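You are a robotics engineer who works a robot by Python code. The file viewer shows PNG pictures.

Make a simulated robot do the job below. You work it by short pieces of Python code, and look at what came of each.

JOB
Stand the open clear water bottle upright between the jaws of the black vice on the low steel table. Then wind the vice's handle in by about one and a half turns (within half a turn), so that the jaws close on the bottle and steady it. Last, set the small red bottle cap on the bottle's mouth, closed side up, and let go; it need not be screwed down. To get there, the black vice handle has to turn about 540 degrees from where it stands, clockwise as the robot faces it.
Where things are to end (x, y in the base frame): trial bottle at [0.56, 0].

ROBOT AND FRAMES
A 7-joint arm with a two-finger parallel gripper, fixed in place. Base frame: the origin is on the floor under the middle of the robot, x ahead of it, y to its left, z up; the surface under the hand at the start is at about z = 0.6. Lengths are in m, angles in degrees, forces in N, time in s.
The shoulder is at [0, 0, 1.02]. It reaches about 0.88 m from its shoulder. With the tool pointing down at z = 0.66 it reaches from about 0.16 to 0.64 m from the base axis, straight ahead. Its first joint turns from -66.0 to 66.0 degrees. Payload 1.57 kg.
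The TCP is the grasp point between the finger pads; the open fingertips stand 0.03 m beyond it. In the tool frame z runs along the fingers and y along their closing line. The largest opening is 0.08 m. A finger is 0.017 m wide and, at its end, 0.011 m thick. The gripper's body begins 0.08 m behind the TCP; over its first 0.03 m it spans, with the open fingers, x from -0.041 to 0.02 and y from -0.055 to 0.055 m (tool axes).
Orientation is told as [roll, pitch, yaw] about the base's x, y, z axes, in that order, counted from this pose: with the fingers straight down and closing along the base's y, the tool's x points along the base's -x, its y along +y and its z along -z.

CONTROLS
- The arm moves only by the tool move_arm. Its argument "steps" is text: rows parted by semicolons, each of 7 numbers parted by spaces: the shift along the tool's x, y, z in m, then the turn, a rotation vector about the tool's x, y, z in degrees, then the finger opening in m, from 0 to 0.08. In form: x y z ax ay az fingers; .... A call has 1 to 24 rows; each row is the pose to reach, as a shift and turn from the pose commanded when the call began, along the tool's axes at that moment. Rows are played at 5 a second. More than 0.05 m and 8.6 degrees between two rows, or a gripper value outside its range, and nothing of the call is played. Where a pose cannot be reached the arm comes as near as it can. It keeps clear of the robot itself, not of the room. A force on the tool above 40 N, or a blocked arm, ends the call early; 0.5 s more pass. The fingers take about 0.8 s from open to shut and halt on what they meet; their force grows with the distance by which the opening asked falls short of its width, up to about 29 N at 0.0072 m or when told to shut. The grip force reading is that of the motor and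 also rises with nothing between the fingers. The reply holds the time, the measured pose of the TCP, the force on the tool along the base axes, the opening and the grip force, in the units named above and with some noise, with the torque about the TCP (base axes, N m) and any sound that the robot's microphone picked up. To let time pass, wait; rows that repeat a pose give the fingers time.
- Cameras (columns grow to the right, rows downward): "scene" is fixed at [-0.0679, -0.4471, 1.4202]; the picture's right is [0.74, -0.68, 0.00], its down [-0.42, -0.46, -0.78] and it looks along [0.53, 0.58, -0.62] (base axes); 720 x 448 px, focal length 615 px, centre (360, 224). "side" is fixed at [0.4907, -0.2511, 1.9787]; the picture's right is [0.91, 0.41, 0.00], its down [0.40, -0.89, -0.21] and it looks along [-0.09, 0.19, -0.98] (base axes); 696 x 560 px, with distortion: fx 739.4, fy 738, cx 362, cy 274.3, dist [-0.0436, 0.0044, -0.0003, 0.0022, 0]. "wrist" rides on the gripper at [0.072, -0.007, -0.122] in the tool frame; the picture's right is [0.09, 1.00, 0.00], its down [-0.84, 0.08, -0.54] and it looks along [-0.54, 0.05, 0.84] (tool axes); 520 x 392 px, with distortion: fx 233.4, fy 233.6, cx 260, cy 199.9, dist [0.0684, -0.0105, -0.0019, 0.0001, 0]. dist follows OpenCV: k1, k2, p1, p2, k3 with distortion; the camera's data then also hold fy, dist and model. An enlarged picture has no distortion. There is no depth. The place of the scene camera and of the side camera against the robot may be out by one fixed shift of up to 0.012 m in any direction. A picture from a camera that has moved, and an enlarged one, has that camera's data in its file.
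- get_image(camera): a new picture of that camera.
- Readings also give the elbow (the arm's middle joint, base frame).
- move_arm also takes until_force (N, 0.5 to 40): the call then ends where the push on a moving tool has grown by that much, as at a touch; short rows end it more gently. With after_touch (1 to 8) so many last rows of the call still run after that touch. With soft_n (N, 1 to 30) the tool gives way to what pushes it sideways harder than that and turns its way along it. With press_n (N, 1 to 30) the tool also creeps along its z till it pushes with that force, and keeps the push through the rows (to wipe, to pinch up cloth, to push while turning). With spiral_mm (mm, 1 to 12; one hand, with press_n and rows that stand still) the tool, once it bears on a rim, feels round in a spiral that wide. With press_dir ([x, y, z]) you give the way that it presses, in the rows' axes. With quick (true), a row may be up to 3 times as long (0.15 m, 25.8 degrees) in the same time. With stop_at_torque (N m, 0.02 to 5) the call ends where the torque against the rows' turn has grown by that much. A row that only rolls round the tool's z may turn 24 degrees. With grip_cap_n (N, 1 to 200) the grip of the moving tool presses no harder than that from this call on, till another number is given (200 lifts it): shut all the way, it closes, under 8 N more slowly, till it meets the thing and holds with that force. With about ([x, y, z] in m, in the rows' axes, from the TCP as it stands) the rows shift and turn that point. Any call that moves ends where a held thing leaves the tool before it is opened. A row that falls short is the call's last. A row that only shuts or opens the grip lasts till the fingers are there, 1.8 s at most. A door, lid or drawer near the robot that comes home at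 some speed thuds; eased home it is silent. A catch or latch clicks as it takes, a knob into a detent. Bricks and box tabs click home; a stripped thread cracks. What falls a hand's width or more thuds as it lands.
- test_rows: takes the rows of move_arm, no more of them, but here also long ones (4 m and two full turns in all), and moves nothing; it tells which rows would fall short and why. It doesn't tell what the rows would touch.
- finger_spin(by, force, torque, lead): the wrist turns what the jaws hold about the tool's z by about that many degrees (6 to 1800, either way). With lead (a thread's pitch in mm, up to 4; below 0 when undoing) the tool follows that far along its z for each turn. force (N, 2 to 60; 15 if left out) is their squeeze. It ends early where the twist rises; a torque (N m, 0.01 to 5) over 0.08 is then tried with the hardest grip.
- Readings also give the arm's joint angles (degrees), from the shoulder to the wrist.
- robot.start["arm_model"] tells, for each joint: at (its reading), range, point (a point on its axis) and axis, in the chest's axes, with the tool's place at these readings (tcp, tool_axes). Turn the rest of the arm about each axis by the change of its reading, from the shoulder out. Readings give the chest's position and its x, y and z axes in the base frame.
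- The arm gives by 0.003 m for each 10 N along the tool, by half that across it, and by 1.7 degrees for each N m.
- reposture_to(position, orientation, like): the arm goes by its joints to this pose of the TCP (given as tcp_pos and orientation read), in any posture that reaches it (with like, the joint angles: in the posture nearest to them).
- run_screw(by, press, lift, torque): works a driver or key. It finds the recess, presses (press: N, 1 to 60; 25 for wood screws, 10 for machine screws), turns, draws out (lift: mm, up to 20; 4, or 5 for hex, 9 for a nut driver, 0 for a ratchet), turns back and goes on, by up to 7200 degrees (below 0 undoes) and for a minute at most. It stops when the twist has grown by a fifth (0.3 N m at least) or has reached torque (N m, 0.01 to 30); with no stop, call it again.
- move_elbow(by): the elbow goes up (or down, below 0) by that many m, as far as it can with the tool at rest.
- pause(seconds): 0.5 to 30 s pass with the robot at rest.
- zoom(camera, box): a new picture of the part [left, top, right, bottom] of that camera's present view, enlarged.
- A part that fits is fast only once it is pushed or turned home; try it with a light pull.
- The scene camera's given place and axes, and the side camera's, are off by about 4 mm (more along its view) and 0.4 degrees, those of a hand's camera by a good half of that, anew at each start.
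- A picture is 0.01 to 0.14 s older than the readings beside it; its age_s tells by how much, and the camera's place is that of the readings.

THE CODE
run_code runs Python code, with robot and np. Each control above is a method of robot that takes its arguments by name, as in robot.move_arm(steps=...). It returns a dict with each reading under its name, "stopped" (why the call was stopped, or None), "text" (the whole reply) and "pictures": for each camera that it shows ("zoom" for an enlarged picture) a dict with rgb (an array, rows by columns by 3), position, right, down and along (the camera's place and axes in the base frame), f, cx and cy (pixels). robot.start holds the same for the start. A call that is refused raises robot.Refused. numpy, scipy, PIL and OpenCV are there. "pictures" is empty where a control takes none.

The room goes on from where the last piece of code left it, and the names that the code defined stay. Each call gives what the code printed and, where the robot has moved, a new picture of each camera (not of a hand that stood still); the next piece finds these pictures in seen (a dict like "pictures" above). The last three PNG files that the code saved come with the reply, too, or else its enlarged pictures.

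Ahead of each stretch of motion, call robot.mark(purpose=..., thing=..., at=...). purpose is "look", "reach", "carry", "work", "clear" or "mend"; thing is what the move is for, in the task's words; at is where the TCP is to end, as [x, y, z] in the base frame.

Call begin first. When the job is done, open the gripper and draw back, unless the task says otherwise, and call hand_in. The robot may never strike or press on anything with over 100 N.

Request:
begin()

```text
The code runs in /workdir/runs/start0.
clock: 0.0
tcp_pos: [0.4159, -0.2097, 1.0137]
orientation: [0.1, 0.0, 0.0]
contact_force: [0.6, 0.0, -0.3]
moment: [0.01, -0.02, -0.03]
opening: 0.08
grasp_force: 0.1
joint angles: [26.7, 21.6, 10.4, 83.2, 0.0, 64.7, -26.7]
elbow: [0.1734, -0.0842, 1.3344]
chest position: [-0.0006, 0.0004, 1.02]
chest axes: [[1.0, 0.0, 0.0], [0.0, 1.0, 0.0], [0.0, 0.0, 1.0]]
at 0 s; pictures: scene, wrist, side
```

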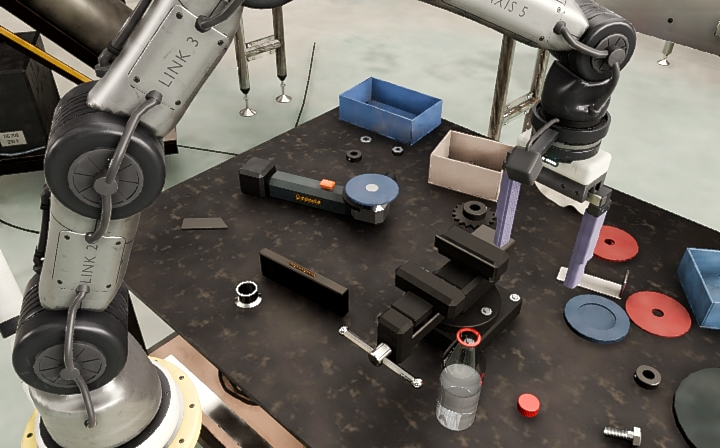

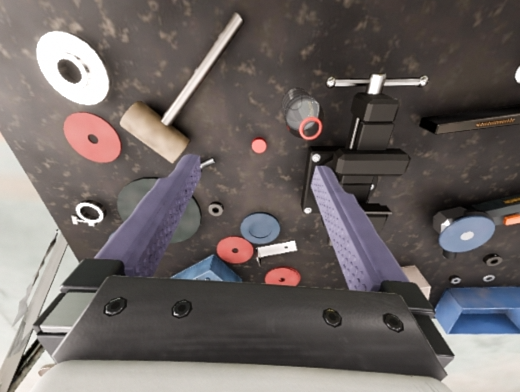

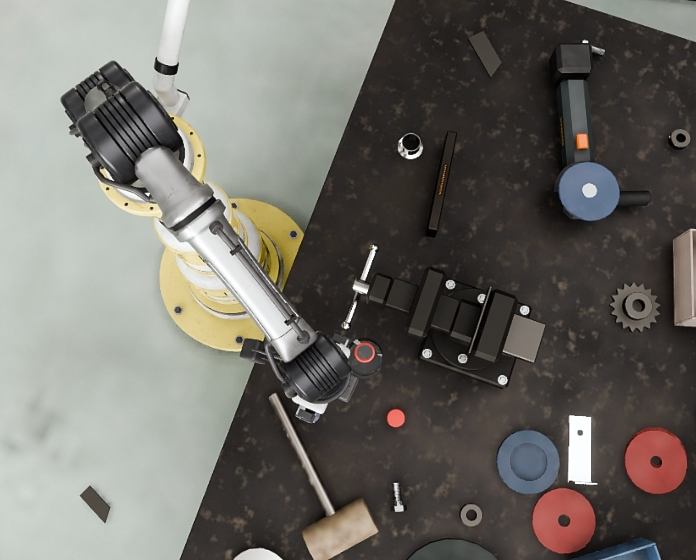

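```python
import numpy as np, json
from PIL import Image
print(robot.start.keys())
print(robot.start['arm_model'])
for k,v in robot.start['pictures'].items():
    print(k,{a:b for a,b in v.items() if a!='rgb'})
z1=robot.zoom(camera='scene',box=[320,200,560,448])
z2=robot.zoom(camera='side',box=[320,225,560,445])
z3=robot.zoom(camera='wrist',box=[240,55,440,235])
for z in (z1,z2,z3):
    p=z['pictures']['zoom'];print({a:b for a,b in p.items() if a!='rgb'},p['rgb'].shape)
```

```text
dict_keys(['stopped', 'text', 'clock', 'tcp_pos', 'orientation', 'contact_force', 'moment', 'opening', 'grasp_force', 'joint angles', 'elbow', 'chest position', 'chest axes', 'pictures', 'arm_model'])
{'at': [26.7, 21.61, 10.44, 83.25, 0.0, 64.7, -26.69], 'range': [[-64.0, 64.0], [-84.0, 118.0], [-26.0, 95.0], [2.0, 147.0], [-164.0, 164.0], [-115.0, 115.0], [-172.0, 172.0]], 'point': [[0.0, 0.0, -0.118], [0.0, 0.0, 0.0], [0.0608, -0.0306, 0.1718], [0.1701, -0.0856, 0.3132], [0.2561, -0.1288, 0.2994], [0.4156, -0.209, 0.2151], [0.4156, -0.209, 0.1491]], 'axis': [[0.0, 0.0, -1.0], [0.4493, 0.8934, 0.0], [0.4493, 0.8934, 0.0], [0.4493, 0.8934, 0.0], [0.8077, -0.4062, -0.4273], [0.4493, 0.8934, 0.0], [0.0, 0.0, -1.0]], 'slides': [False, False, False, False, False, False, False], 'tcp': [0.4156, -0.209, -0.0059], 'tool_axes': [[-1.0, 0.0001, 0.0], [0.0001, 1.0, 0.0], [0.0, 0.0, -1.0]]}
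scene {'position': array([-0.0679, -0.4471,  1.4202]), 'right': array([ 0.7351, -0.6779,  0.    ]), 'down': array([-0.4204, -0.4559, -0.7844]), 'along': array([ 0.5318,  0.5767, -0.6202]), 'f': 615.4, 'cx': 360.0, 'cy': 224.0, 'age_s': 0.072}
wrist {'position': array([ 0.3419, -0.2173,  1.1362]), 'right': array([-9.270e-02,  9.957e-01,  6.000e-04]), 'down': array([0.8368, 0.0777, 0.542 ]), 'along': array([ 0.5396,  0.0508, -0.8404]), 'f': 233.4, 'cx': 260.0, 'cy': 199.9, 'fy': 233.6, 'dist': array([ 0.0684, -0.0105, -0.0019,  0.0001,  0.    ]), 'model': 'radial', 'age_s': 0.015}
side {'position': array([ 0.4907, -0.2511,  1.9787]), 'right': array([0.9128, 0.4084, 0.    ]), 'down': array([ 0.3991, -0.892 , -0.2125]), 'along': array([-0.0868,  0.194 , -0.9772]), 'f': 739.4, 'cx': 362.0, 'cy': 274.3, 'fy': 738.0, 'dist': array([-0.0436,  0.0044, -0.0003,  0.0022,  0.    ]), 'model': 'radial', 'age_s': 0.066}
{'position': array([-0.0679, -0.4471,  1.4202]), 'right': array([ 0.7351, -0.6779,  0.    ]), 'down': array([-0.4204, -0.4559, -0.7844]), 'along': array([ 0.5318,  0.5767, -0.6202]), 'f': 1111.8, 'cx': 215.5, 'cy': 43.4, 'age_s': 0.072} (448, 720, 3)
{'position': array([ 0.4907, -0.2511,  1.9787]), 'right': array([0.9128, 0.4084, 0.    ]), 'down': array([ 0.3991, -0.892 , -0.2125]), 'along': array([-0.0868,  0.194 , -0.9772]), 'f': 1877.2, 'cx': 149.2, 'cy': 125.5, 'age_s': 0.066} (562, 696, 3)
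{'position': array([ 0.3419, -0.2173,  1.1362]), 'right': array([-9.270e-02,  9.957e-01,  6.000e-04]), 'down': array([0.8368, 0.0777, 0.542 ]), 'along': array([ 0.5396,  0.0508, -0.8404]), 'f': 519.4, 'cx': 88.7, 'cy': 313.5, 'age_s': 0.015} (392, 520, 3)
at 0 s; pictures: 002_zoom.png, 003_zoom.png, 004_zoom.png
```

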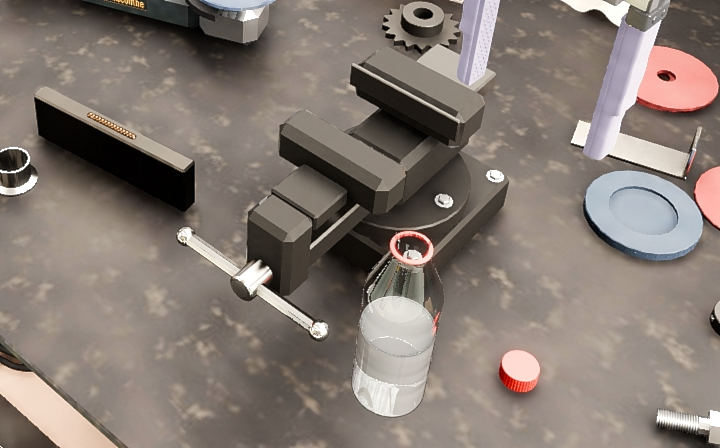

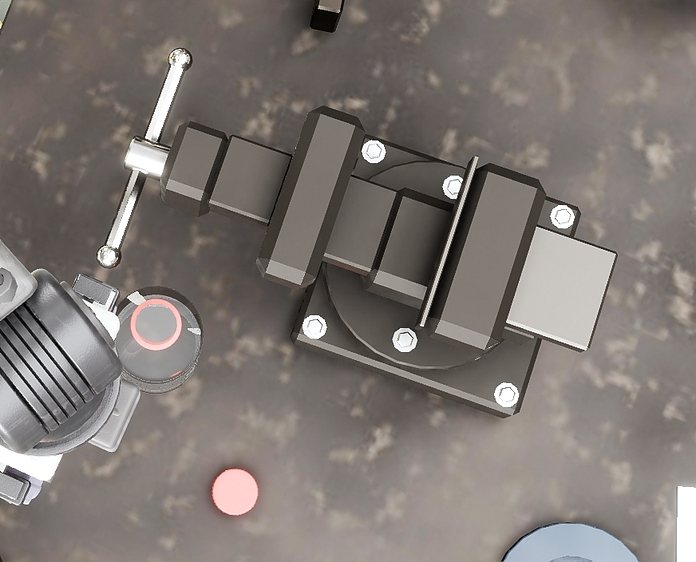

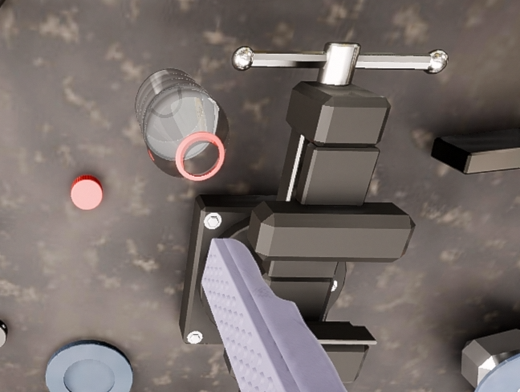

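```python
import cv2
from scipy.spatial.transform import Rotation as Rot
np.set_printoptions(precision=4,suppress=True)
def ray(c,u,v):
    if 'dist' in c and c['dist'] is not None:
        K=np.array([[c['f'],0,c['cx']],[0,c.get('fy',c['f']),c['cy']],[0,0,1]])
        x,y=cv2.undistortPoints(np.array([[[u,v]]],float),K,np.array(c['dist'],float))[0,0]
    else:
        x=(u-c['cx'])/c['f'];y=(v-c['cy'])/c['f']
    d=np.array(c['right'])*x+np.array(c['down'])*y+np.array(c['along'])
    return np.array(c['position'],float),d/np.linalg.norm(d)
def proj(c,P):
    P=np.atleast_2d(P)-c['position']
    X=np.stack([P@c['right'],P@c['down'],P@c['along']],1)
    K=np.array([[c['f'],0,c['cx']],[0,c.get('fy',c['f']),c['cy']],[0,0,1]])
    d=np.array(c['dist'],float) if 'dist' in c else np.zeros(5)
    return cv2.projectPoints(X,np.zeros(3),np.zeros(3),K,d)[0][:,0]
def tri(*obs):
    A=np.zeros((3,3));b=np.zeros(3);rs=[]
    for c,u,v in obs:
        o,d=ray(c,u,v);M=np.eye(3)-np.outer(d,d);A+=M;b+=M@o;rs.append((o,M))
    P=np.linalg.solve(A,b)
    return P,np.array([np.linalg.norm(M@(P-o)) for o,M in rs])
def atz(c,u,v,z):
    o,d=ray(c,u,v);return o+d*(z-o[2])/d[2]
S,D,W=[z['pictures']['zoom'] for z in (z1,z2,z3)]
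pts={'mouth':((411.5,247),(156,324),(200,156)),
'cap top':((519.5,364),(235,492),(86,194)),
'ballL':((185,236),(180,59),(437,62)),
'ballR':((319,330),(108,255),(243.5,59)),
'bolt far R':((495,175),(507,394),(194,337.5)),
}
for k,(a,b,c) in pts.items():
    print(k,tri((S,*a),(D,*b),(W,*c)),'\n   SD',tri((S,*a),(D,*b))[0],'SW',tri((S,*a),(W,*c))[0],'DW',tri((D,*b),(W,*c))[0])
def zs(cam,box):
    return robot.zoom(camera=cam,box=box)['pictures']['zoom']
S2=zs('scene',[380,215,530,325])
D2=zs('side',[400,255,530,375])
S3=zs('scene',[420,320,560,440])
```

```text
mouth (array([ 0.4402, -0.1259,  0.7584]), array([0.0031, 0.0017, 0.0019])) 
   SD [ 0.4393 -0.1255  0.7584] SW [ 0.4418 -0.1239  0.7551] DW [ 0.4405 -0.1281  0.7638]
cap top (array([ 0.5348, -0.1976,  0.5916]), array([0.0062, 0.0012, 0.0051])) 
   SD [ 0.5342 -0.1952  0.5886] SW [ 0.5336 -0.1973  0.5936] DW [ 0.5351 -0.2004  0.5999]
ballL (array([0.3722, 0.0675, 0.6671]), array([0.0027, 0.0047, 0.0042])) 
   SD [0.3724 0.0666 0.6636] SW [0.3732 0.0739 0.6608] DW [0.3737 0.0597 0.6857]
ballR (array([ 0.3849, -0.0854,  0.6648]), array([0.0023, 0.0022, 0.0005])) 
   SD [ 0.3846 -0.0855  0.665 ] SW [ 0.3851 -0.0838  0.6632] DW [ 0.3855 -0.0875  0.6699]
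bolt far R (array([ 0.6855, -0.0553,  0.6233]), array([0.0071, 0.0018, 0.0071])) 
   SD [ 0.6844 -0.0532  0.6169] SW [ 0.7129 -0.0411  0.5898] DW [ 0.6827 -0.0602  0.6392]
at 0 s; pictures: 005_zoom.png, 006_zoom.png, 007_zoom.png
```

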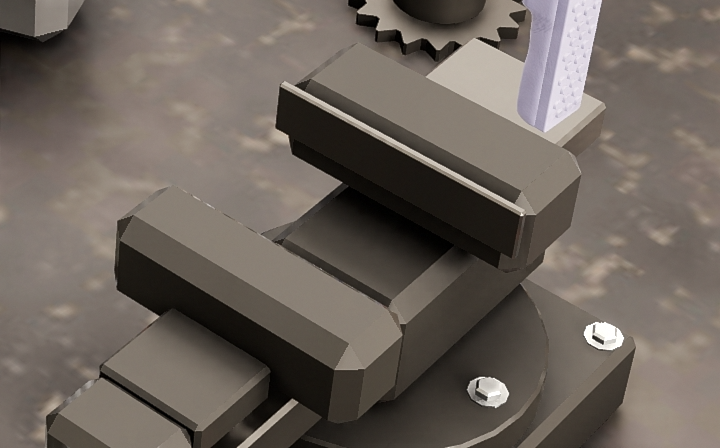

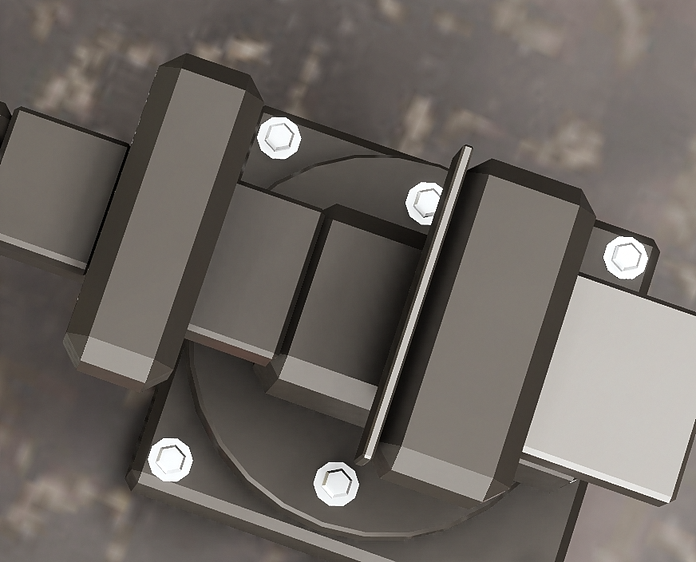

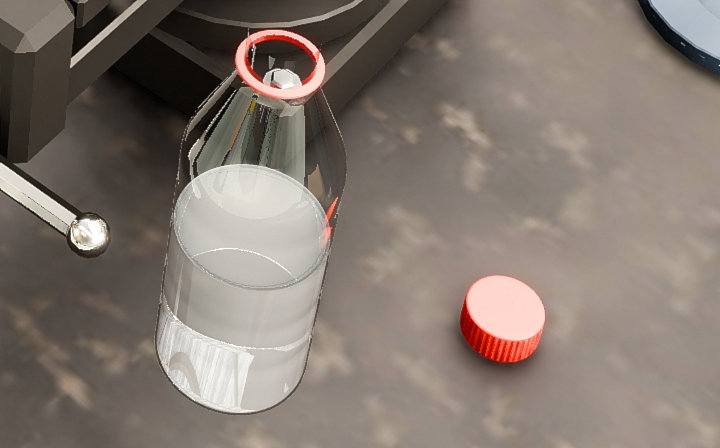

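```python
def save(c,name,scale=1,grid=None):
    im=Image.fromarray(c['rgb'] if isinstance(c,dict) else c)
    if scale!=1: im=im.resize((int(im.width*scale),int(im.height*scale)),Image.LANCZOS)
    im.save(name)
W2=zs('wrist',[190,130,350,290])
S4=zs('scene',[470,200,720,448])
D3=zs('side',[370,330,696,560])
```

```text
at 0 s; pictures: 008_zoom.png, 009_zoom.png, 010_zoom.png
```

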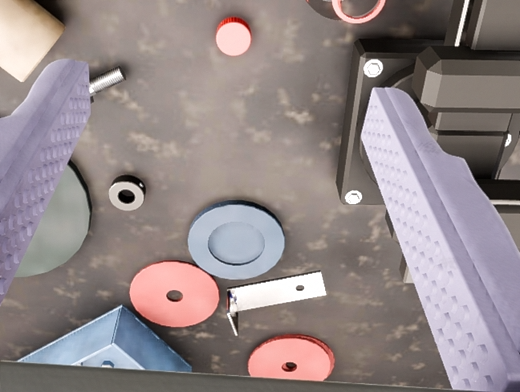

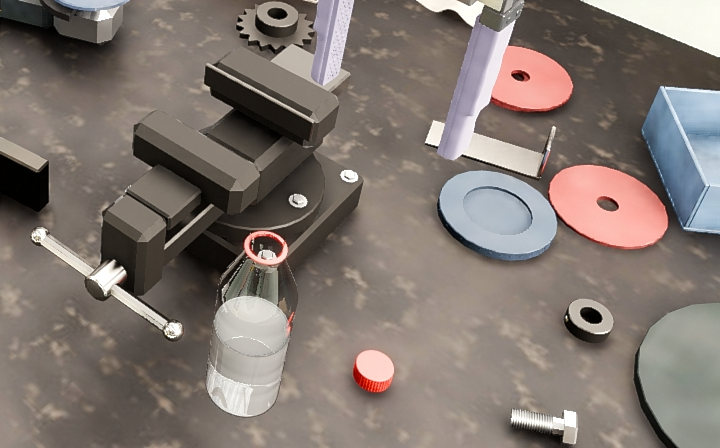

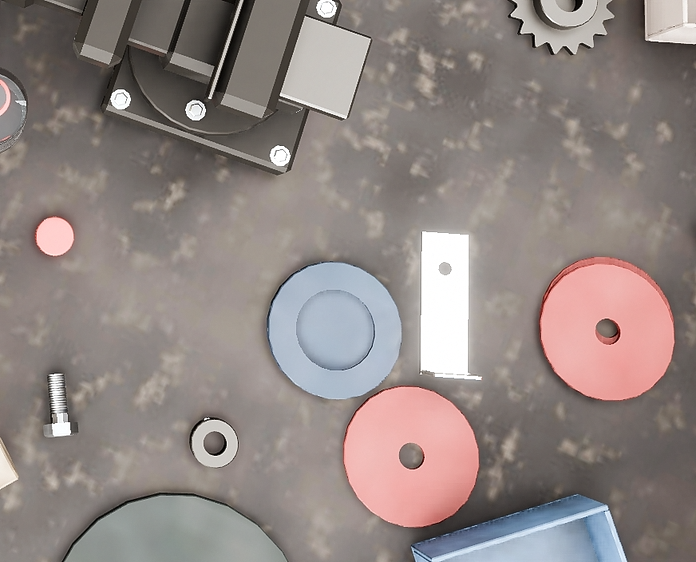

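```python
W3=zs('wrist',[380,170,520,300])
S5=zs('scene',[290,110,450,230])
D4=zs('side',[520,90,696,240])
```

```text
at 0 s; pictures: 011_zoom.png, 012_zoom.png, 013_zoom.png
```

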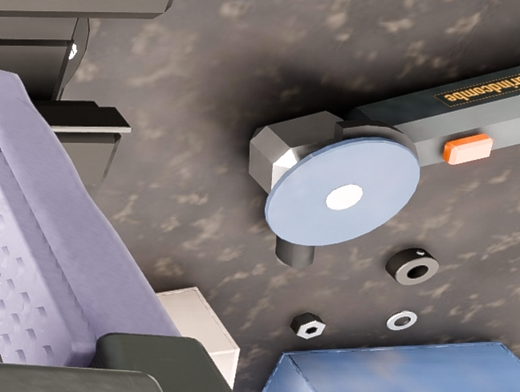

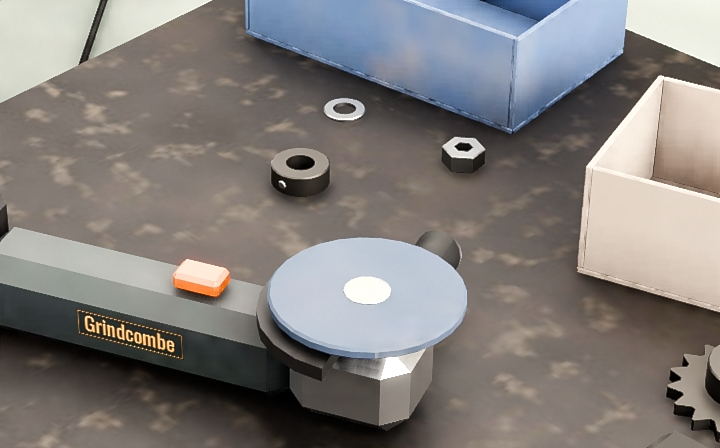

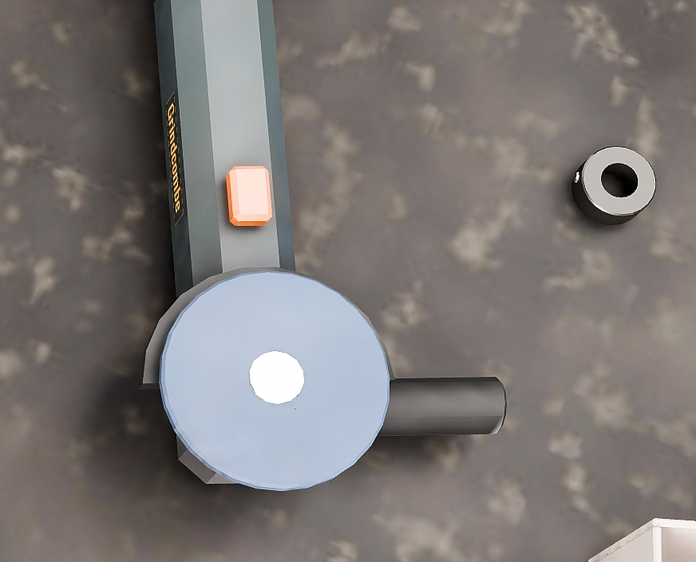

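```python
S6=zs('scene',[480,205,610,295])
S7=zs('scene',[325,305,445,395])
D5=zs('side',[315,235,435,340])
```

```text
at 0 s; pictures: 014_zoom.png, 015_zoom.png, 016_zoom.png
```

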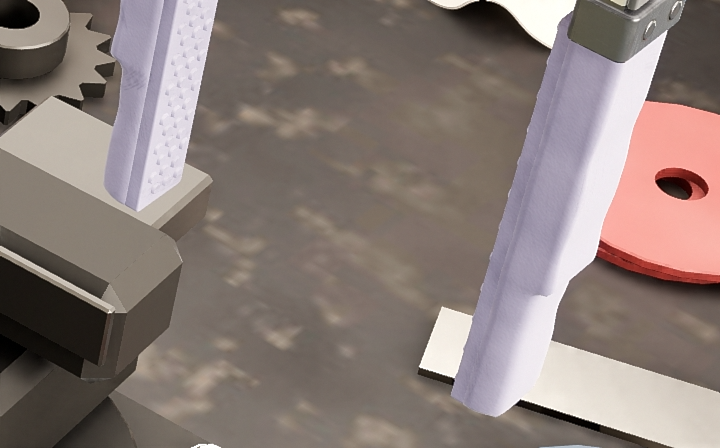

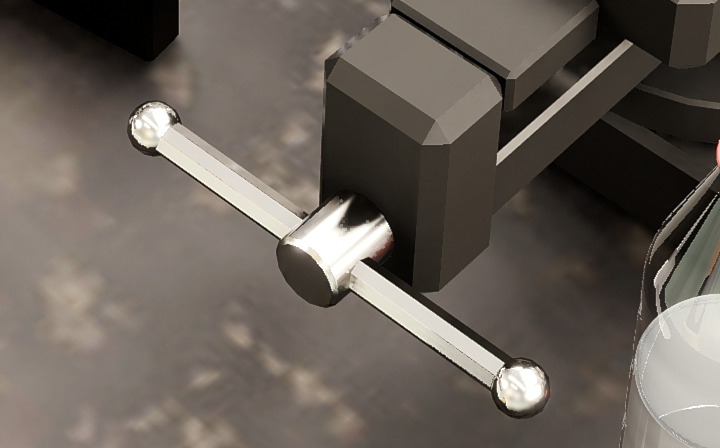

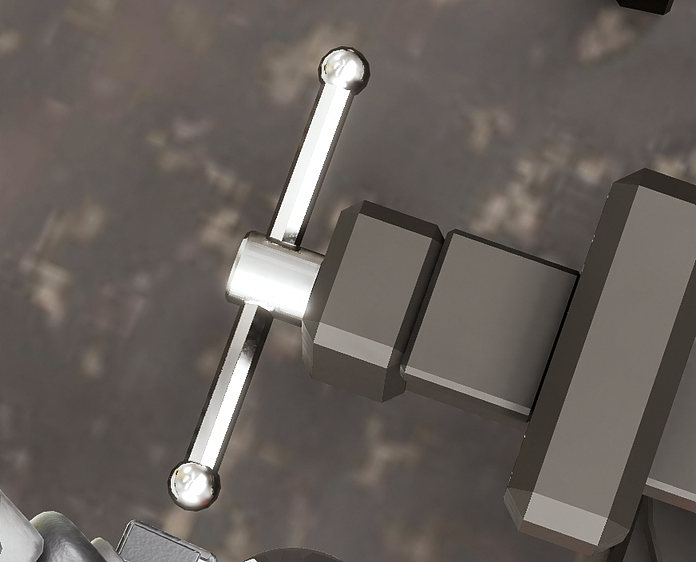

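```python
from scipy.optimize import least_squares
R0=np.array([[-1,0,0],[0,1,0],[0,0,-1.]])
def Rof(o): return Rot.from_euler('xyz',o,degrees=True).as_matrix()@R0
st=robot.start
p_start=np.array([0.4156,-0.209,1.0141]); R_start=R0.copy()
print('cam in tool',Rof(st['orientation']).T@(W['position']-np.array(st['tcp_pos'])), R0.T@(W['position']-p_start))
def kind(c):
    if abs(c['position'][2]-1.4202)<1e-3: return 'S'
    if abs(c['position'][2]-1.9787)<1e-3: return 'D'
    return 'W'
def adj(c,x):
    k=kind(c);c2=dict(c)
    M=np.stack([c['right'],c['down'],c['along']],1)
    if k=='S': dp=x[0:3]+x[18:21];dr=x[3:6]
    elif k=='D': dp=x[6:9]+x[18:21];dr=x[9:12]
    else: dp=M@x[12:15];dr=x[15:18]
    M=M@Rot.from_rotvec(dr).as_matrix()
    c2['position']=c['position']+dp;c2['right'],c2['down'],c2['along']=M.T
    return c2
obs={
'mouth':[(S3,280,65),(D,156,324),(W,200,156)],
'cap':[(S3,505,307.5),(D,235,491.5),(W2,233.3,38.5)],
'ballL':[(S7,153.5,128),(D5,344,71),(W,437,62)],
'ballR':[(S7,520.5,387.5),(D5,194,485),(W,243.5,59)],
'boltFR':[(S2,604,331),(D,507,394),(W2,353,198)],
'boltNR':[(D2,170,459),(W2,373.5,69)],
'boltMR':[(S2,488,386),(D2,336,483)],
'collar':[(S4,590,316),(D3,214.5,443.5),(W2,126,195.5)],
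'reddisc':[(S4,608,204),(D3,411.5,456),(W2,174.5,296)],
'bluedisc':[(S4,498,210),(D3,335,329.5),(W2,236.5,242)],
'reddisc2':[(S6,681,184),(D3,608,330),(W2,290,367)],
'grind':[(S5,367,290),(D4,276.5,377),(W3,344,197)],
'switch':[(S5,202,272),(D4,250.5,193),(W3,470,152)],
'collar2':[(S5,300,162),(D4,619.5,181),(W3,418,271)],
'washer':[(S5,344,108),(W3,402,321)],
'nut':[(S5,463.5,147),(W3,312,329)],
'fjL':[(S2,284,83),(D2,467,147),(W3,130,129)],
'fjR':[(S2,523,212),(D2,367,459)],
}
hw=0.0085
known=[(S6,137,210,p_start+[-hw,0.04,-0.03]),(S6,180,184,p_start+[hw,0.04,-0.03]),
(W2,373,88,p_start+[-hw,0.04,-0.03]),(W2,362,133,p_start+[hw,0.04,-0.03]),(W2,87,63,p_start+[-hw,-0.04,-0.03]),(W2,90,106,p_start+[hw,-0.04,-0.03]),
(S6,452,396,p_start+[-hw,-0.04,-0.03])]
for c,u,v,P in known: print((u,v),proj(c,P)[0])
basef={'S':615.4,'D':739.4,'W':233.4}
def BA(obs,known,verbose=True):
    names=list(obs)
    P0=np.concatenate([tri(*obs[n])[0] for n in names])
    sig=np.array([.004]*3+[np.radians(.35)]*3+[.004]*3+[np.radians(.35)]*3+[.002]*3+[np.radians(.2)]*3+[.006]*3)
    def res(v):
        x=v[:21];r=[x/sig]
        for i,n in enumerate(names):
            P=v[21+3*i:24+3*i]
            for c,u,w in obs[n]:
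                r.append((proj(adj(c,x),P)[0]-[u,w])/(0.3*c['f']/basef[kind(c)]))
        for c,u,w,P in known:
            r.append((proj(adj(c,x),P)[0]-[u,w])/(0.001*c['f']/np.linalg.norm(P-c['position'])))
        return np.concatenate(r)
    s=least_squares(res,np.r_[np.zeros(21),P0],x_scale=0.01,loss='soft_l1',f_scale=2)
    cov=np.linalg.inv(s.jac.T@s.jac);sd=np.sqrt(np.diag(cov))
    out={n:s.x[21+3*i:24+3*i] for i,n in enumerate(names)}
    if verbose:
        print('cost',s.cost,len(s.fun)-len(s.x),'x/sig',s.x[:21]/sig)
        for i,n in enumerate(names): print(n,out[n],sd[21+3*i:24+3*i],[np.round(proj(adj(c,s.x),out[n])[0]-[u,w],1).tolist() for c,u,w in obs[n]])
    return s.x[:21],out
X,PT=BA(obs,known)
for c,u,v,P in known: print((u,v),proj(adj(c,X),P)[0])
```

```text
cam in tool [ 0.074  -0.0074 -0.1225] [ 0.0737 -0.0083 -0.1221]
(137, 210) [159.187  164.5298]
(180, 184) [205.0698 132.0004]
(373, 88) [381.9113  86.9838]
(362, 133) [369.0366 138.3341]
(87, 63) [101.2111  62.6765]
(90, 106) [103.1258 116.5575]
(452, 396) [472.0003 344.9078]
cost 21.93141044943149 58 x/sig [ 0.1473  0.3417  0.6193  1.2413  1.0996 -0.387  -0.1968 -0.3664 -0.1814
  0.474  -0.3277 -0.0659  1.4704  0.343   0.8699  0.1809  0.2298 -0.3918
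 -0.0735 -0.0354  0.6479]
mouth [ 0.4364 -0.1293  0.7812] [0.0012 0.001  0.0022] [[-0.4, -0.2], [0.0, 0.5], [0.1, -0.0]]
cap [ 0.5293 -0.1984  0.6173] [0.0017 0.0012 0.0036] [[0.2, 0.1], [-0.1, 0.0], [0.3, 0.1]]
ballL [0.3713 0.0589 0.6914] [0.0014 0.002  0.0031] [[-0.7, -1.5], [0.2, -0.5], [-1.0, -0.4]]
ballR [ 0.3834 -0.09    0.6907] [0.0012 0.0013 0.0029] [[0.1, -0.2], [0.6, -0.1], [-0.2, -0.3]]
boltFR [ 0.6762 -0.0597  0.6497] [0.0025 0.0017 0.0036] [[0.4, 0.5], [-0.1, 0.3], [1.1, 0.3]]
boltNR [ 0.5337 -0.0714  0.6503] [0.0018 0.0015 0.0042] [[-0.0, 0.5], [0.3, -0.1]]
boltMR [ 0.594  -0.0564  0.6703] [0.002  0.0016 0.0033] [[0.4, 0.1], [-0.0, -0.5]]
collar [ 0.7195 -0.2994  0.6156] [0.0027 0.0015 0.0038] [[0.6, 0.1], [-0.0, -0.6], [0.4, -0.0]]
reddisc [ 0.8762 -0.2417  0.6066] [0.0038 0.0017 0.0042] [[-0.1, -0.2], [0.0, 0.1], [-0.2, -0.5]]
bluedisc [ 0.7784 -0.1723  0.6129] [0.0031 0.0016 0.004 ] [[-0.5, 0.3], [-0.1, 0.2], [-0.4, 1.4]]
reddisc2 [ 0.9909 -0.0778  0.6121] [0.0047 0.0022 0.0047] [[-1.1, -1.3], [-0.0, 0.5], [-0.3, -0.7]]
grind [0.6885 0.3242 0.6848] [0.0029 0.004  0.004 ] [[0.2, -0.1], [-0.0, -0.1], [-0.0, -0.1]]
switch [0.6445 0.4179 0.67  ] [0.0029 0.0047 0.0042] [[-0.2, 0.4], [0.3, 0.6], [0.6, 0.0]]
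collar2 [0.8262 0.5308 0.6199] [0.0043 0.006  0.0053] [[0.5, 0.0], [-0.5, -1.3], [-0.9, 0.4]]
washer [0.9134 0.5804 0.6064] [0.0074 0.0091 0.0071] [[0.1, -0.3], [-0.1, -0.2]]
nut [0.9182 0.4682 0.6221] [0.0084 0.009  0.0077] [[-0.0, 0.0], [0.0, 0.0]]
fjL [0.5831 0.0586 0.7701] [0.0019 0.0019 0.0026] [[-0.7, 0.5], [-0.1, 1.0], [0.4, 0.7]]
fjR [ 0.5927 -0.0586  0.7698] [0.0019 0.0014 0.0025] [[1.3, 0.4], [-0.0, -1.7]]
(137, 210) [137.0902 213.8714]
(180, 184) [182.6483 181.3089]
(373, 88) [372.7309  84.252 ]
(362, 133) [360.1352 136.2599]
(87, 63) [88.8089 59.1732]
(90, 106) [ 91.317  113.8129]
(452, 396) [447.2478 395.5512]
at 0 s; pictures: none, as the robot has not moved
```

```python
def T(*o): return tri(*[(adj(c,X),u,v) for c,u,v in o])
def Z(c,u,v,z): return atz(adj(c,X),u,v,z)
for n,o in {
'body top front-left':[(S2,284,240),(D2,333,220)],
'body top front-right':[(S2,391,300),(D2,287,354)],
'mov jaw top FL':[(S2,132,217),(D2,180,68)],
'mov jaw top FR':[(S2,348,343),(D2,88,337)],
'mov jaw top BR':[(S2,385,309),(D2,154,360)],
'mov jaw top BL':[(S2,168,186),(D2,245,91)],
'fix jaw top BL':[(S2,357,43),(D2,578,204)],
'fix jaw top BR':[(S2,562,148),(D2,490,477)],
'slide top FL':[(S2,103,368),(D2,20,109)],
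'slide top FR':[(S7,508,78),(D5,406,365)],
'nose top FR':[(S7,437,119),(D5,320,323)],
'nose top FL':[(S7,340,58),(D5,358,214)],
'nose top BR':[(S7,488,75),(D5,392,347)],
'hub face':[(S7,304,273),(D5,234,266)],
}.items(): print(n,*T(*o))
# overlay a bottle model
def circ(c,P,r,n=60):
    a=np.linspace(0,2*np.pi,n);return proj(adj(c,X),np.array(P)+np.stack([r*np.cos(a),r*np.sin(a),0*a],1))
def overlay(c,items,name,scale=1.5,pts=()):
    im=cv2.resize(c['rgb'].copy(),None,fx=scale,fy=scale,interpolation=cv2.INTER_CUBIC)
    for P,r in items:
        q=(circ(c,P,r)*scale*16).astype(np.int32)
        cv2.polylines(im,[q],False,(0,255,0),1,cv2.LINE_AA,4)
    for P in pts:
        q=proj(adj(c,X),P)[0]*scale
        cv2.drawMarker(im,(int(round(q[0])),int(round(q[1]))),(0,255,255),cv2.MARKER_CROSS,10,1)
    Image.fromarray(im).save(name)
m=PT['mouth'];cp=PT['cap']
items=[(m,0.016),([m[0],m[1],0.603],0.03),([m[0],m[1],0.72],0.03),(cp,0.017),([cp[0],cp[1],0.603],0.017)]
W4=zs('wrist',[245,75,345,160]);D6=zs('side',[330,325,450,435])
overlay(S3,items,'a.png');overlay(W4,items,'b.png',2);overlay(D6,items,'c.png')
```

```text
body top front-left [0.5515 0.0251 0.7241] [0.0001 0.0001]
body top front-right [ 0.5552 -0.0284  0.7254] [0. 0.]
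mov jaw top FL [0.4777 0.0439 0.7693] [0. 0.]
mov jaw top FR [ 0.4861 -0.0593  0.7702] [0.0003 0.0003]
mov jaw top BR [ 0.5105 -0.057   0.7698] [0.0006 0.0006]
mov jaw top BL [0.5019 0.0465 0.769 ] [0.0009 0.0009]
fix jaw top BL [0.6269 0.0559 0.77  ] [0.0001 0.0001]
fix jaw top BR [ 0.6341 -0.0467  0.7712] [0.0009 0.0009]
slide top FL [0.43   0.0117 0.7429] [0.0004 0.0004]
slide top FR [ 0.4332 -0.0339  0.742 ] [0.0001 0.0001]
nose top FR [ 0.4029 -0.0333  0.7458] [0. 0.]
nose top FL [0.3995 0.0043 0.7451] [0. 0.]
nose top BR [ 0.427  -0.0311  0.7457] [0.0002 0.0002]
hub face [ 0.365  -0.0176  0.6927] [0.0003 0.0003]
at 0 s; pictures: a.png, b.png, c.png
```

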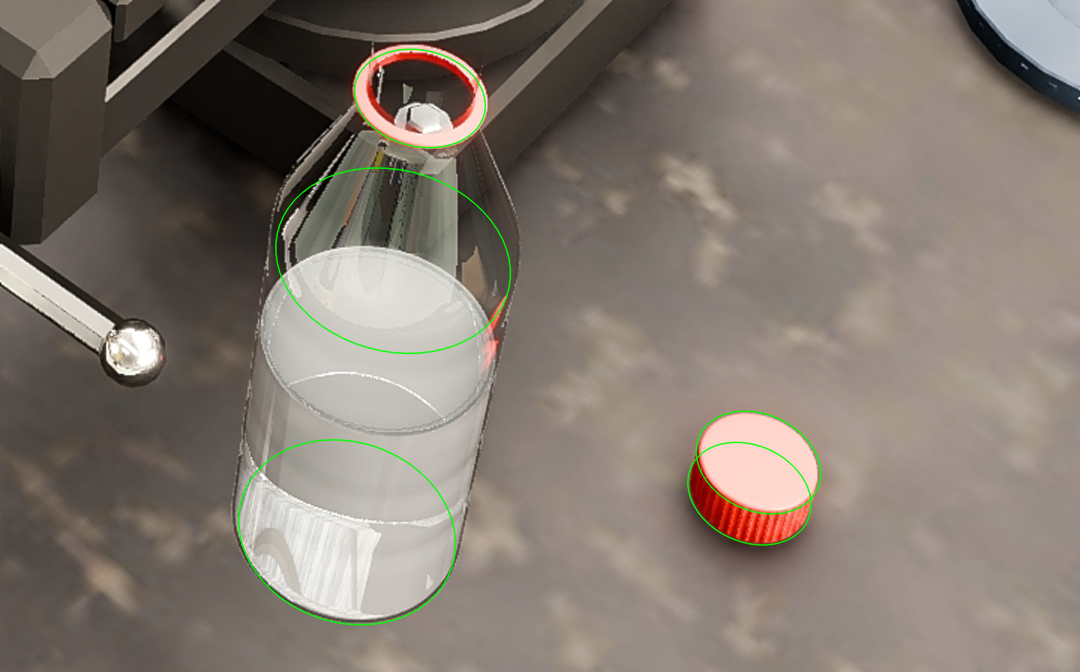

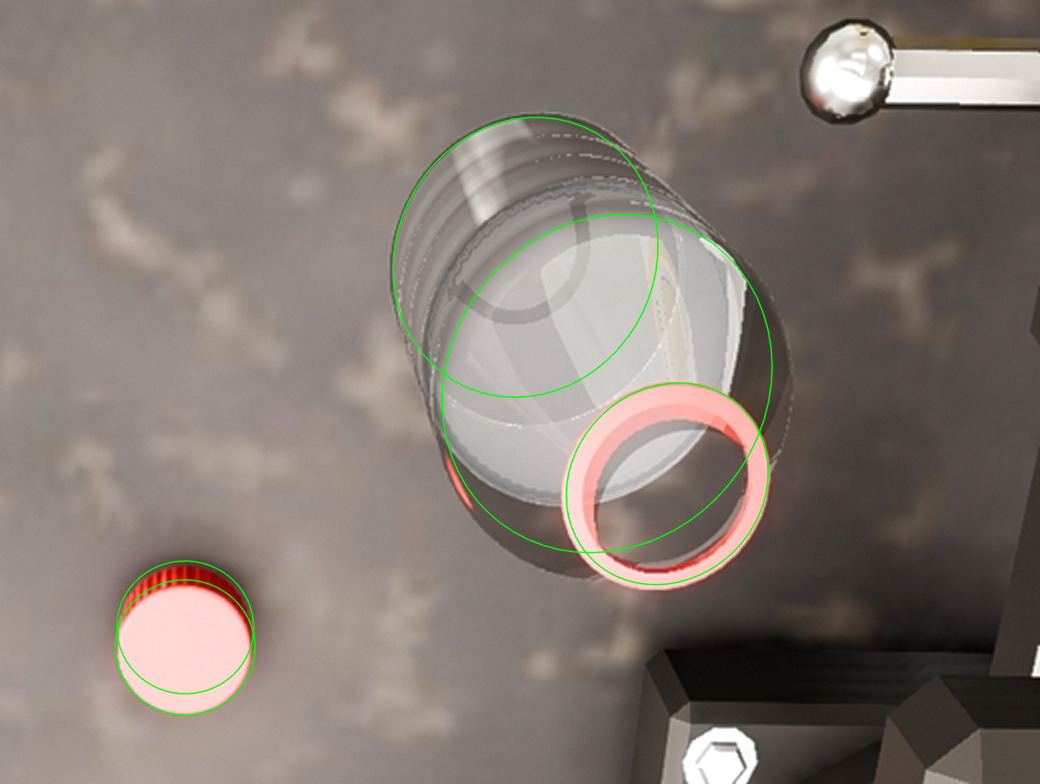

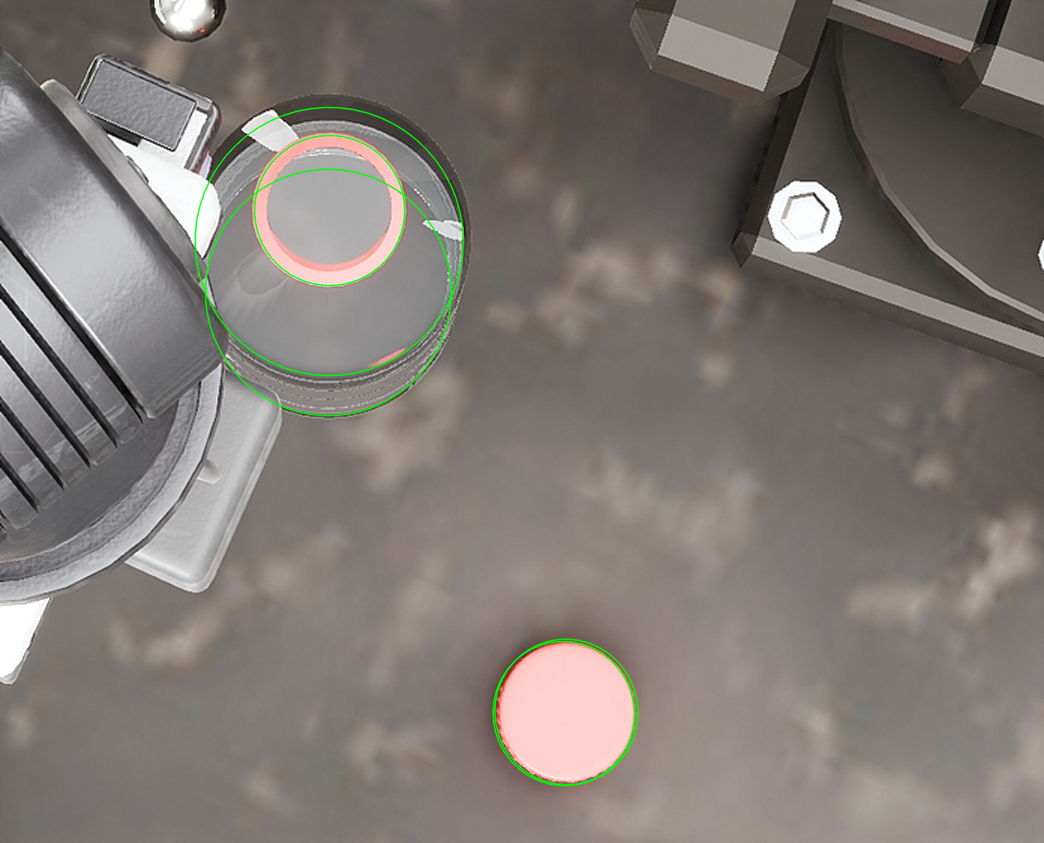

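```python
yawv=np.radians(4.65);ax=np.array([np.cos(yawv),np.sin(yawv),0]);lat=np.array([-np.sin(yawv),np.cos(yawv),0]);up=np.array([0,0,1.])
hub=(PT['ballL']+PT['ballR'])/2
def V(P): d=np.array(P)-hub;return np.array([d@ax,d@lat,P[2]])
print('hub',hub,'fj',V(PT['fjL']),V(PT['fjR']),'target',V([0.56,0,0.72]))
for z in (0.71,0.72,0.725,0.73,0.742):
    print(z,V(Z(D2,321,213,z)),V(Z(D2,274,349,z)),V(Z(D2,241,185,z)),V(Z(D2,190,322,z)))
print('body',V(Z(D2,333,220,.725)),V(Z(D2,287,354,.725)))
print('mov jaw face',V(Z(D2,263,106,.762)),V(Z(D2,171,372,.762)),V(Z(D2,245,91,.77)),V(Z(D2,154,360,.77)))
print('plate',V(Z(D2,458,152,.768)),V(Z(D2,474,152,.768)),V(Z(D2,357,459,.768)),'fixed jaw face',V(Z(D2,469,172,.762)),V(Z(D2,379,450,.762)))
S8=zs('scene',[410,305,530,380]);W5=zs('wrist',[320,140,420,230]);W6=zs('wrist',[270,85,350,150])
```

```text
hub [ 0.3773 -0.0156  0.691 ] fj [0.2111 0.0573 0.7701] [ 0.2111 -0.0604  0.7698] target [0.1833 0.0007 0.72  ]
0.71 [0.1728 0.0304 0.71  ] [ 0.1721 -0.0243  0.71  ] [0.1412 0.0305 0.71  ] [ 0.1395 -0.0251  0.71  ]
0.72 [0.1722 0.0282 0.72  ] [ 0.1715 -0.0261  0.72  ] [0.1408 0.0283 0.72  ] [ 0.1392 -0.0269  0.72  ]
0.725 [0.1719 0.0271 0.725 ] [ 0.1712 -0.027   0.725 ] [0.1407 0.0273 0.725 ] [ 0.139  -0.0277  0.725 ]
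0.73 [0.1716 0.026  0.73  ] [ 0.1709 -0.0278  0.73  ] [0.1405 0.0262 0.73  ] [ 0.1388 -0.0286  0.73  ]
0.742 [0.1708 0.0234 0.742 ] [ 0.1701 -0.0299  0.742 ] [0.14   0.0236 0.742 ] [ 0.1383 -0.0307  0.742 ]
body [0.1769 0.0261 0.725 ] [ 0.1763 -0.0271  0.725 ]
mov jaw face [0.1377 0.0495 0.762 ] [ 0.1369 -0.0535  0.762 ] [0.1296 0.0507 0.77  ] [ 0.1296 -0.0527  0.77  ]
plate [0.2087 0.0554 0.768 ] [0.2141 0.0573 0.768 ] [ 0.2081 -0.0618  0.768 ] fixed jaw face [0.2152 0.0511 0.762 ] [ 0.2151 -0.0553  0.762 ]
at 0 s; pictures: 019_zoom.png, 020_zoom.png, 021_zoom.png
```

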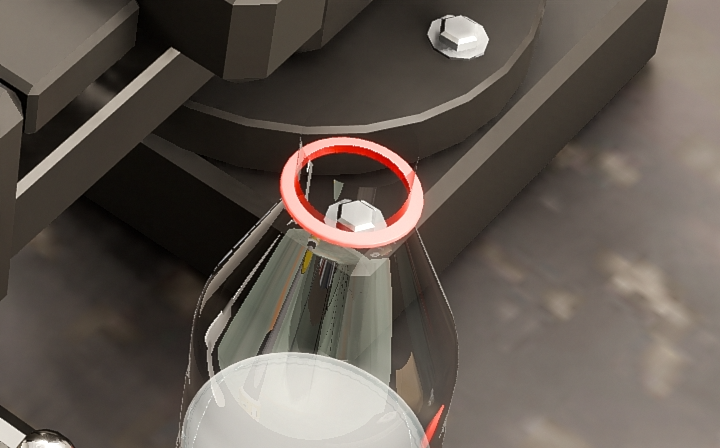

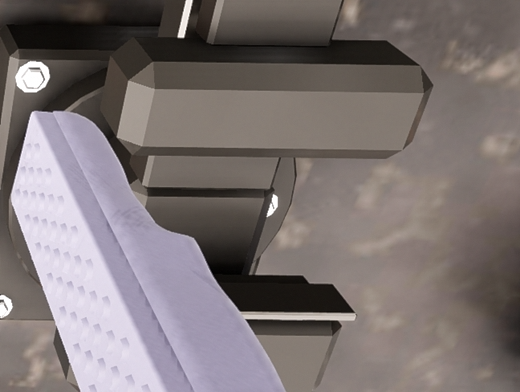

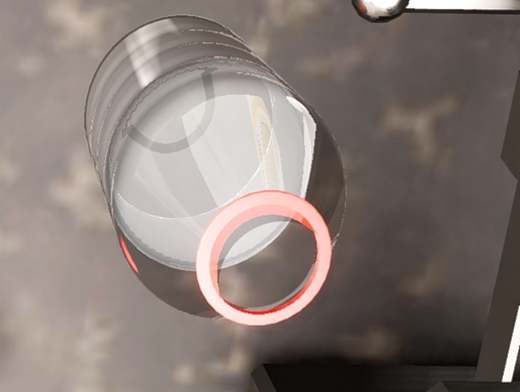

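```python
from scipy.spatial.transform import Slerp
from scipy.interpolate import splprep, splev, CubicSpline
cmd={'p':p_start.copy(),'R':R0.copy(),'g':0.08}
def rows_for(poses):
    out=[]
    for p,R,g in poses:
        d=cmd['R'].T@(np.array(p)-cmd['p']);rv=Rot.from_matrix(cmd['R'].T@R).as_rotvec(degrees=True)
        out.append(' '.join(f'{a:.5f}' for a in d)+' '+' '.join(f'{a:.3f}' for a in rv)+f' {g:.4f}')
    return '; '.join(out)
def show(r):
    print({k:r[k] for k in ('stopped','clock','tcp_pos','orientation','contact_force','moment','opening','grasp_force','joint angles')})
    extra=[l for l in r['text'].split('\n') if not l.startswith(('clock','tcp_pos','orientation','contact_force','moment','opening','grasp_force','joint angles','elbow','chest'))]
    if extra: print(extra)
def play(poses,**kw):
    r=robot.move_arm(steps=rows_for(poses),**kw)
    p,R,g=poses[-1]
    if r['stopped']: cmd.update(p=np.array(r['tcp_pos']),R=Rof(r['orientation']),g=g)
    else: cmd.update(p=np.array(p,float),R=R,g=g)
    show(r);return r
def bez(P,n=400):
    from math import comb
    P=np.array(P,float);k=len(P)-1;t=np.linspace(0,1,n)[:,None]
    return sum(comb(k,i)*t**i*(1-t)**(k-i)*P[i] for i in range(k+1))
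def ease(n):
    t=np.arange(1,n+1)/n;return 0.5-0.5*np.cos(np.pi*t)
def path(ctrl,R1,n,g=None,rspan=(0,1),p0=None,Ra=None):
    p0=cmd['p'] if p0 is None else p0;Ra=cmd['R'] if Ra is None else Ra
    C=bez([p0]+list(ctrl));L=np.r_[0,np.cumsum(np.linalg.norm(np.diff(C,axis=0),axis=1))]
    s=ease(n);sl=Slerp([0,1],Rot.from_matrix([Ra,R1]));out=[]
    for i,si in enumerate(s):
        p=np.array([np.interp(si*L[-1],L,C[:,j]) for j in range(3)])
        t=np.clip(((i+1)/n-rspan[0])/(rspan[1]-rspan[0]),0,1);t=0.5*t+0.5*(0.5-0.5*np.cos(np.pi*t))
        gi=cmd['g'] if g is None else (g((i+1)/n) if callable(g) else g)
        out.append((p,sl(t).as_matrix(),gi))
    return out
def steps(poses):
    P=[cmd['p']]+[p for p,_,_ in poses];Rs=[cmd['R']]+[R for _,R,_ in poses]
    return max(np.linalg.norm(np.diff(P,axis=0),axis=1)),max(np.degrees(Rot.from_matrix(a.T@b).magnitude()) for a,b in zip(Rs,Rs[1:]))
Rv=Rof([0,0,4.65])
b=PT['mouth'].copy()
seat=hub+0.174*ax
test=[([b[0],b[1],0.84],Rv,.08),([b[0],b[1],0.725],Rv,.08),([b[0],b[1],0.92],Rv,.08),([seat[0],seat[1],0.92],Rv,.08),([seat[0],seat[1],0.845],Rv,.08),([seat[0],seat[1],0.97],Rv,.08),
 (hub+0.075*lat+0.02*up,Rof([0,0,94.65]),.03),(hub+0.095*up,Rof([0,0,94.65]),.03),(hub-0.075*lat+0.02*up,Rof([0,0,94.65]),.03),([cp[0],cp[1],0.635],Rv,.05)]
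print(robot.test_rows(steps=rows_for(test))['text'])
robot.mark(purpose='reach',thing='open clear water bottle',at=[b[0],b[1],0.725])
ps=path([[b[0],b[1]-0.005,0.95],[b[0],b[1],0.84]],Rv,9,0.08);print(steps(ps))
r=play(ps)
A1=zs('wrist',[150,70,390,250]);pose1=dict(cmd)
print(A1['position'],r['pictures'].keys())
```

```text
every row is in reach
(np.float64(0.03447294425517973), np.float64(0.6620653464089468))
{'stopped': None, 'clock': 2.2, 'tcp_pos': [0.4369, -0.1292, 0.8385], 'orientation': [0.0, 0.0, 4.7], 'contact_force': [-0.4, 0.1, -0.4], 'moment': [0.01, 0.0, -0.01], 'opening': 0.08, 'grasp_force': 0.2, 'joint angles': [16.5, 29.2, 23.1, 89.8, 0.0, 37.9, -21.3]}
["joints allow a turn about the tool's z of: [190.0, -150.0]"]
[ 0.3635 -0.1425  0.9619] dict_keys([])
at 2 s; pictures: scene, wrist, side, 024_zoom.png
```

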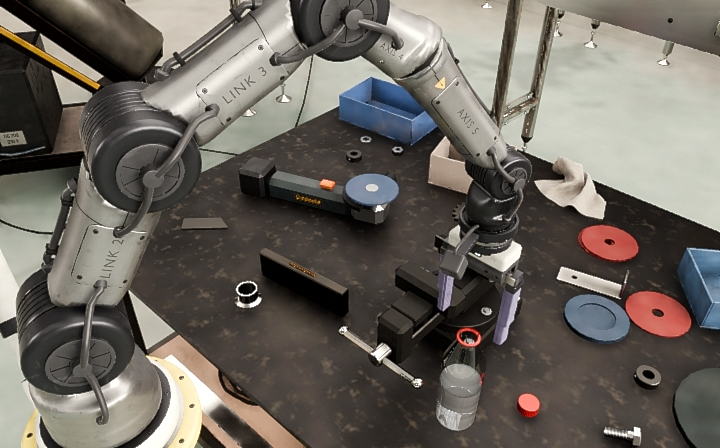

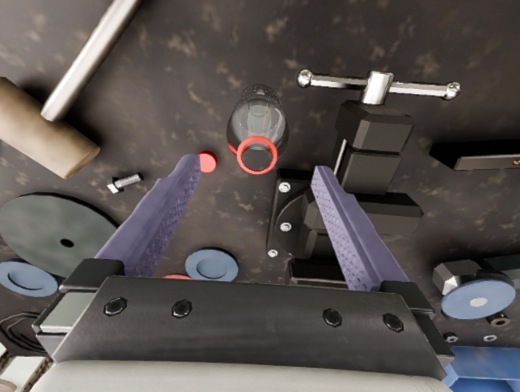

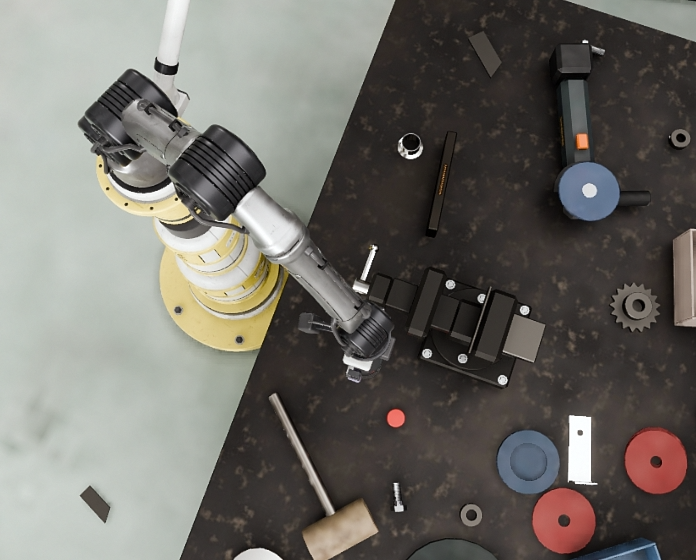

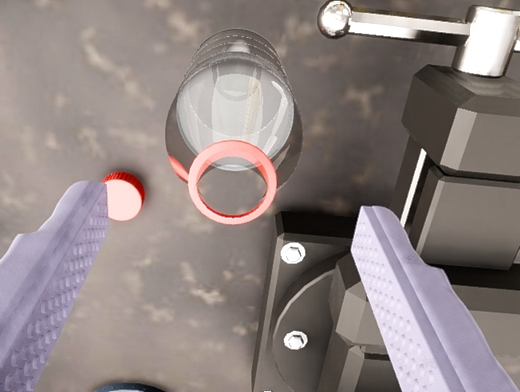

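```python
def wavg(n=10):
    cs=[robot.get_image(camera='wrist')['pictures']['wrist'] for _ in range(n)]
    P=np.array([c['position'] for c in cs])
    return {k:np.mean([c[k] for c in cs],0) for k in ('position','right','down','along')},P.std(0)
av,sdv=wavg();print(av,sdv)
print(robot.get_image(camera='wrist')['text'])
A1.update(av)
A2=zs('wrist',[290,50,480,190]);A2.update(av)
A3=zs('wrist',[340,220,520,360]);A3.update(av)
S9=zs('scene',[420,275,540,355])
for n in ('mouth','cap','ballR','boltNR','boltMR'): print(n,proj(adj(A1,X),PT[n]))
for n in ('ballR','ballL'): print(n,proj(adj(A2,X),PT[n]))
for n in ('grind','collar2','washer','nut'): print(n,proj(adj(A3,X),PT[n]))
for sx in (-1,1):
  for sy in (1,-1): print(sx,sy,proj(adj(S9,X),cmd['p']+sx*0.0075*ax+sy*0.04*lat-0.03*up))
```

```text
{'position': array([ 0.3635, -0.1425,  0.9619]), 'right': array([-0.1754,  0.9845, -0.0012]), 'down': array([0.8266, 0.148 , 0.5431]), 'along': array([ 0.5348,  0.0942, -0.8397])} [0. 0. 0.]
taken
mouth [[231.6726 181.9413]]
cap [[118.2829 198.8519]]
ballR [[335.9718  17.3242]]
boltNR [[292.6983 254.1645]]
boltMR [[295.8745 342.0102]]
ballR [[43.2141 75.0552]]
ballL [[440.203 118.678]]
grind [[393.8373 224.7447]]
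collar2 [[447.7389 278.7084]]
washer [[419.9456 320.5765]]
nut [[323.3471 328.661 ]]
-1 1 [[156.4492 203.6652]]
-1 -1 [[432.9473 372.0716]]
1 1 [[192.2932 171.5788]]
1 -1 [[467.6817 336.5094]]
at 2 s; pictures: 037_zoom.png, 038_zoom.png, 039_zoom.png
```

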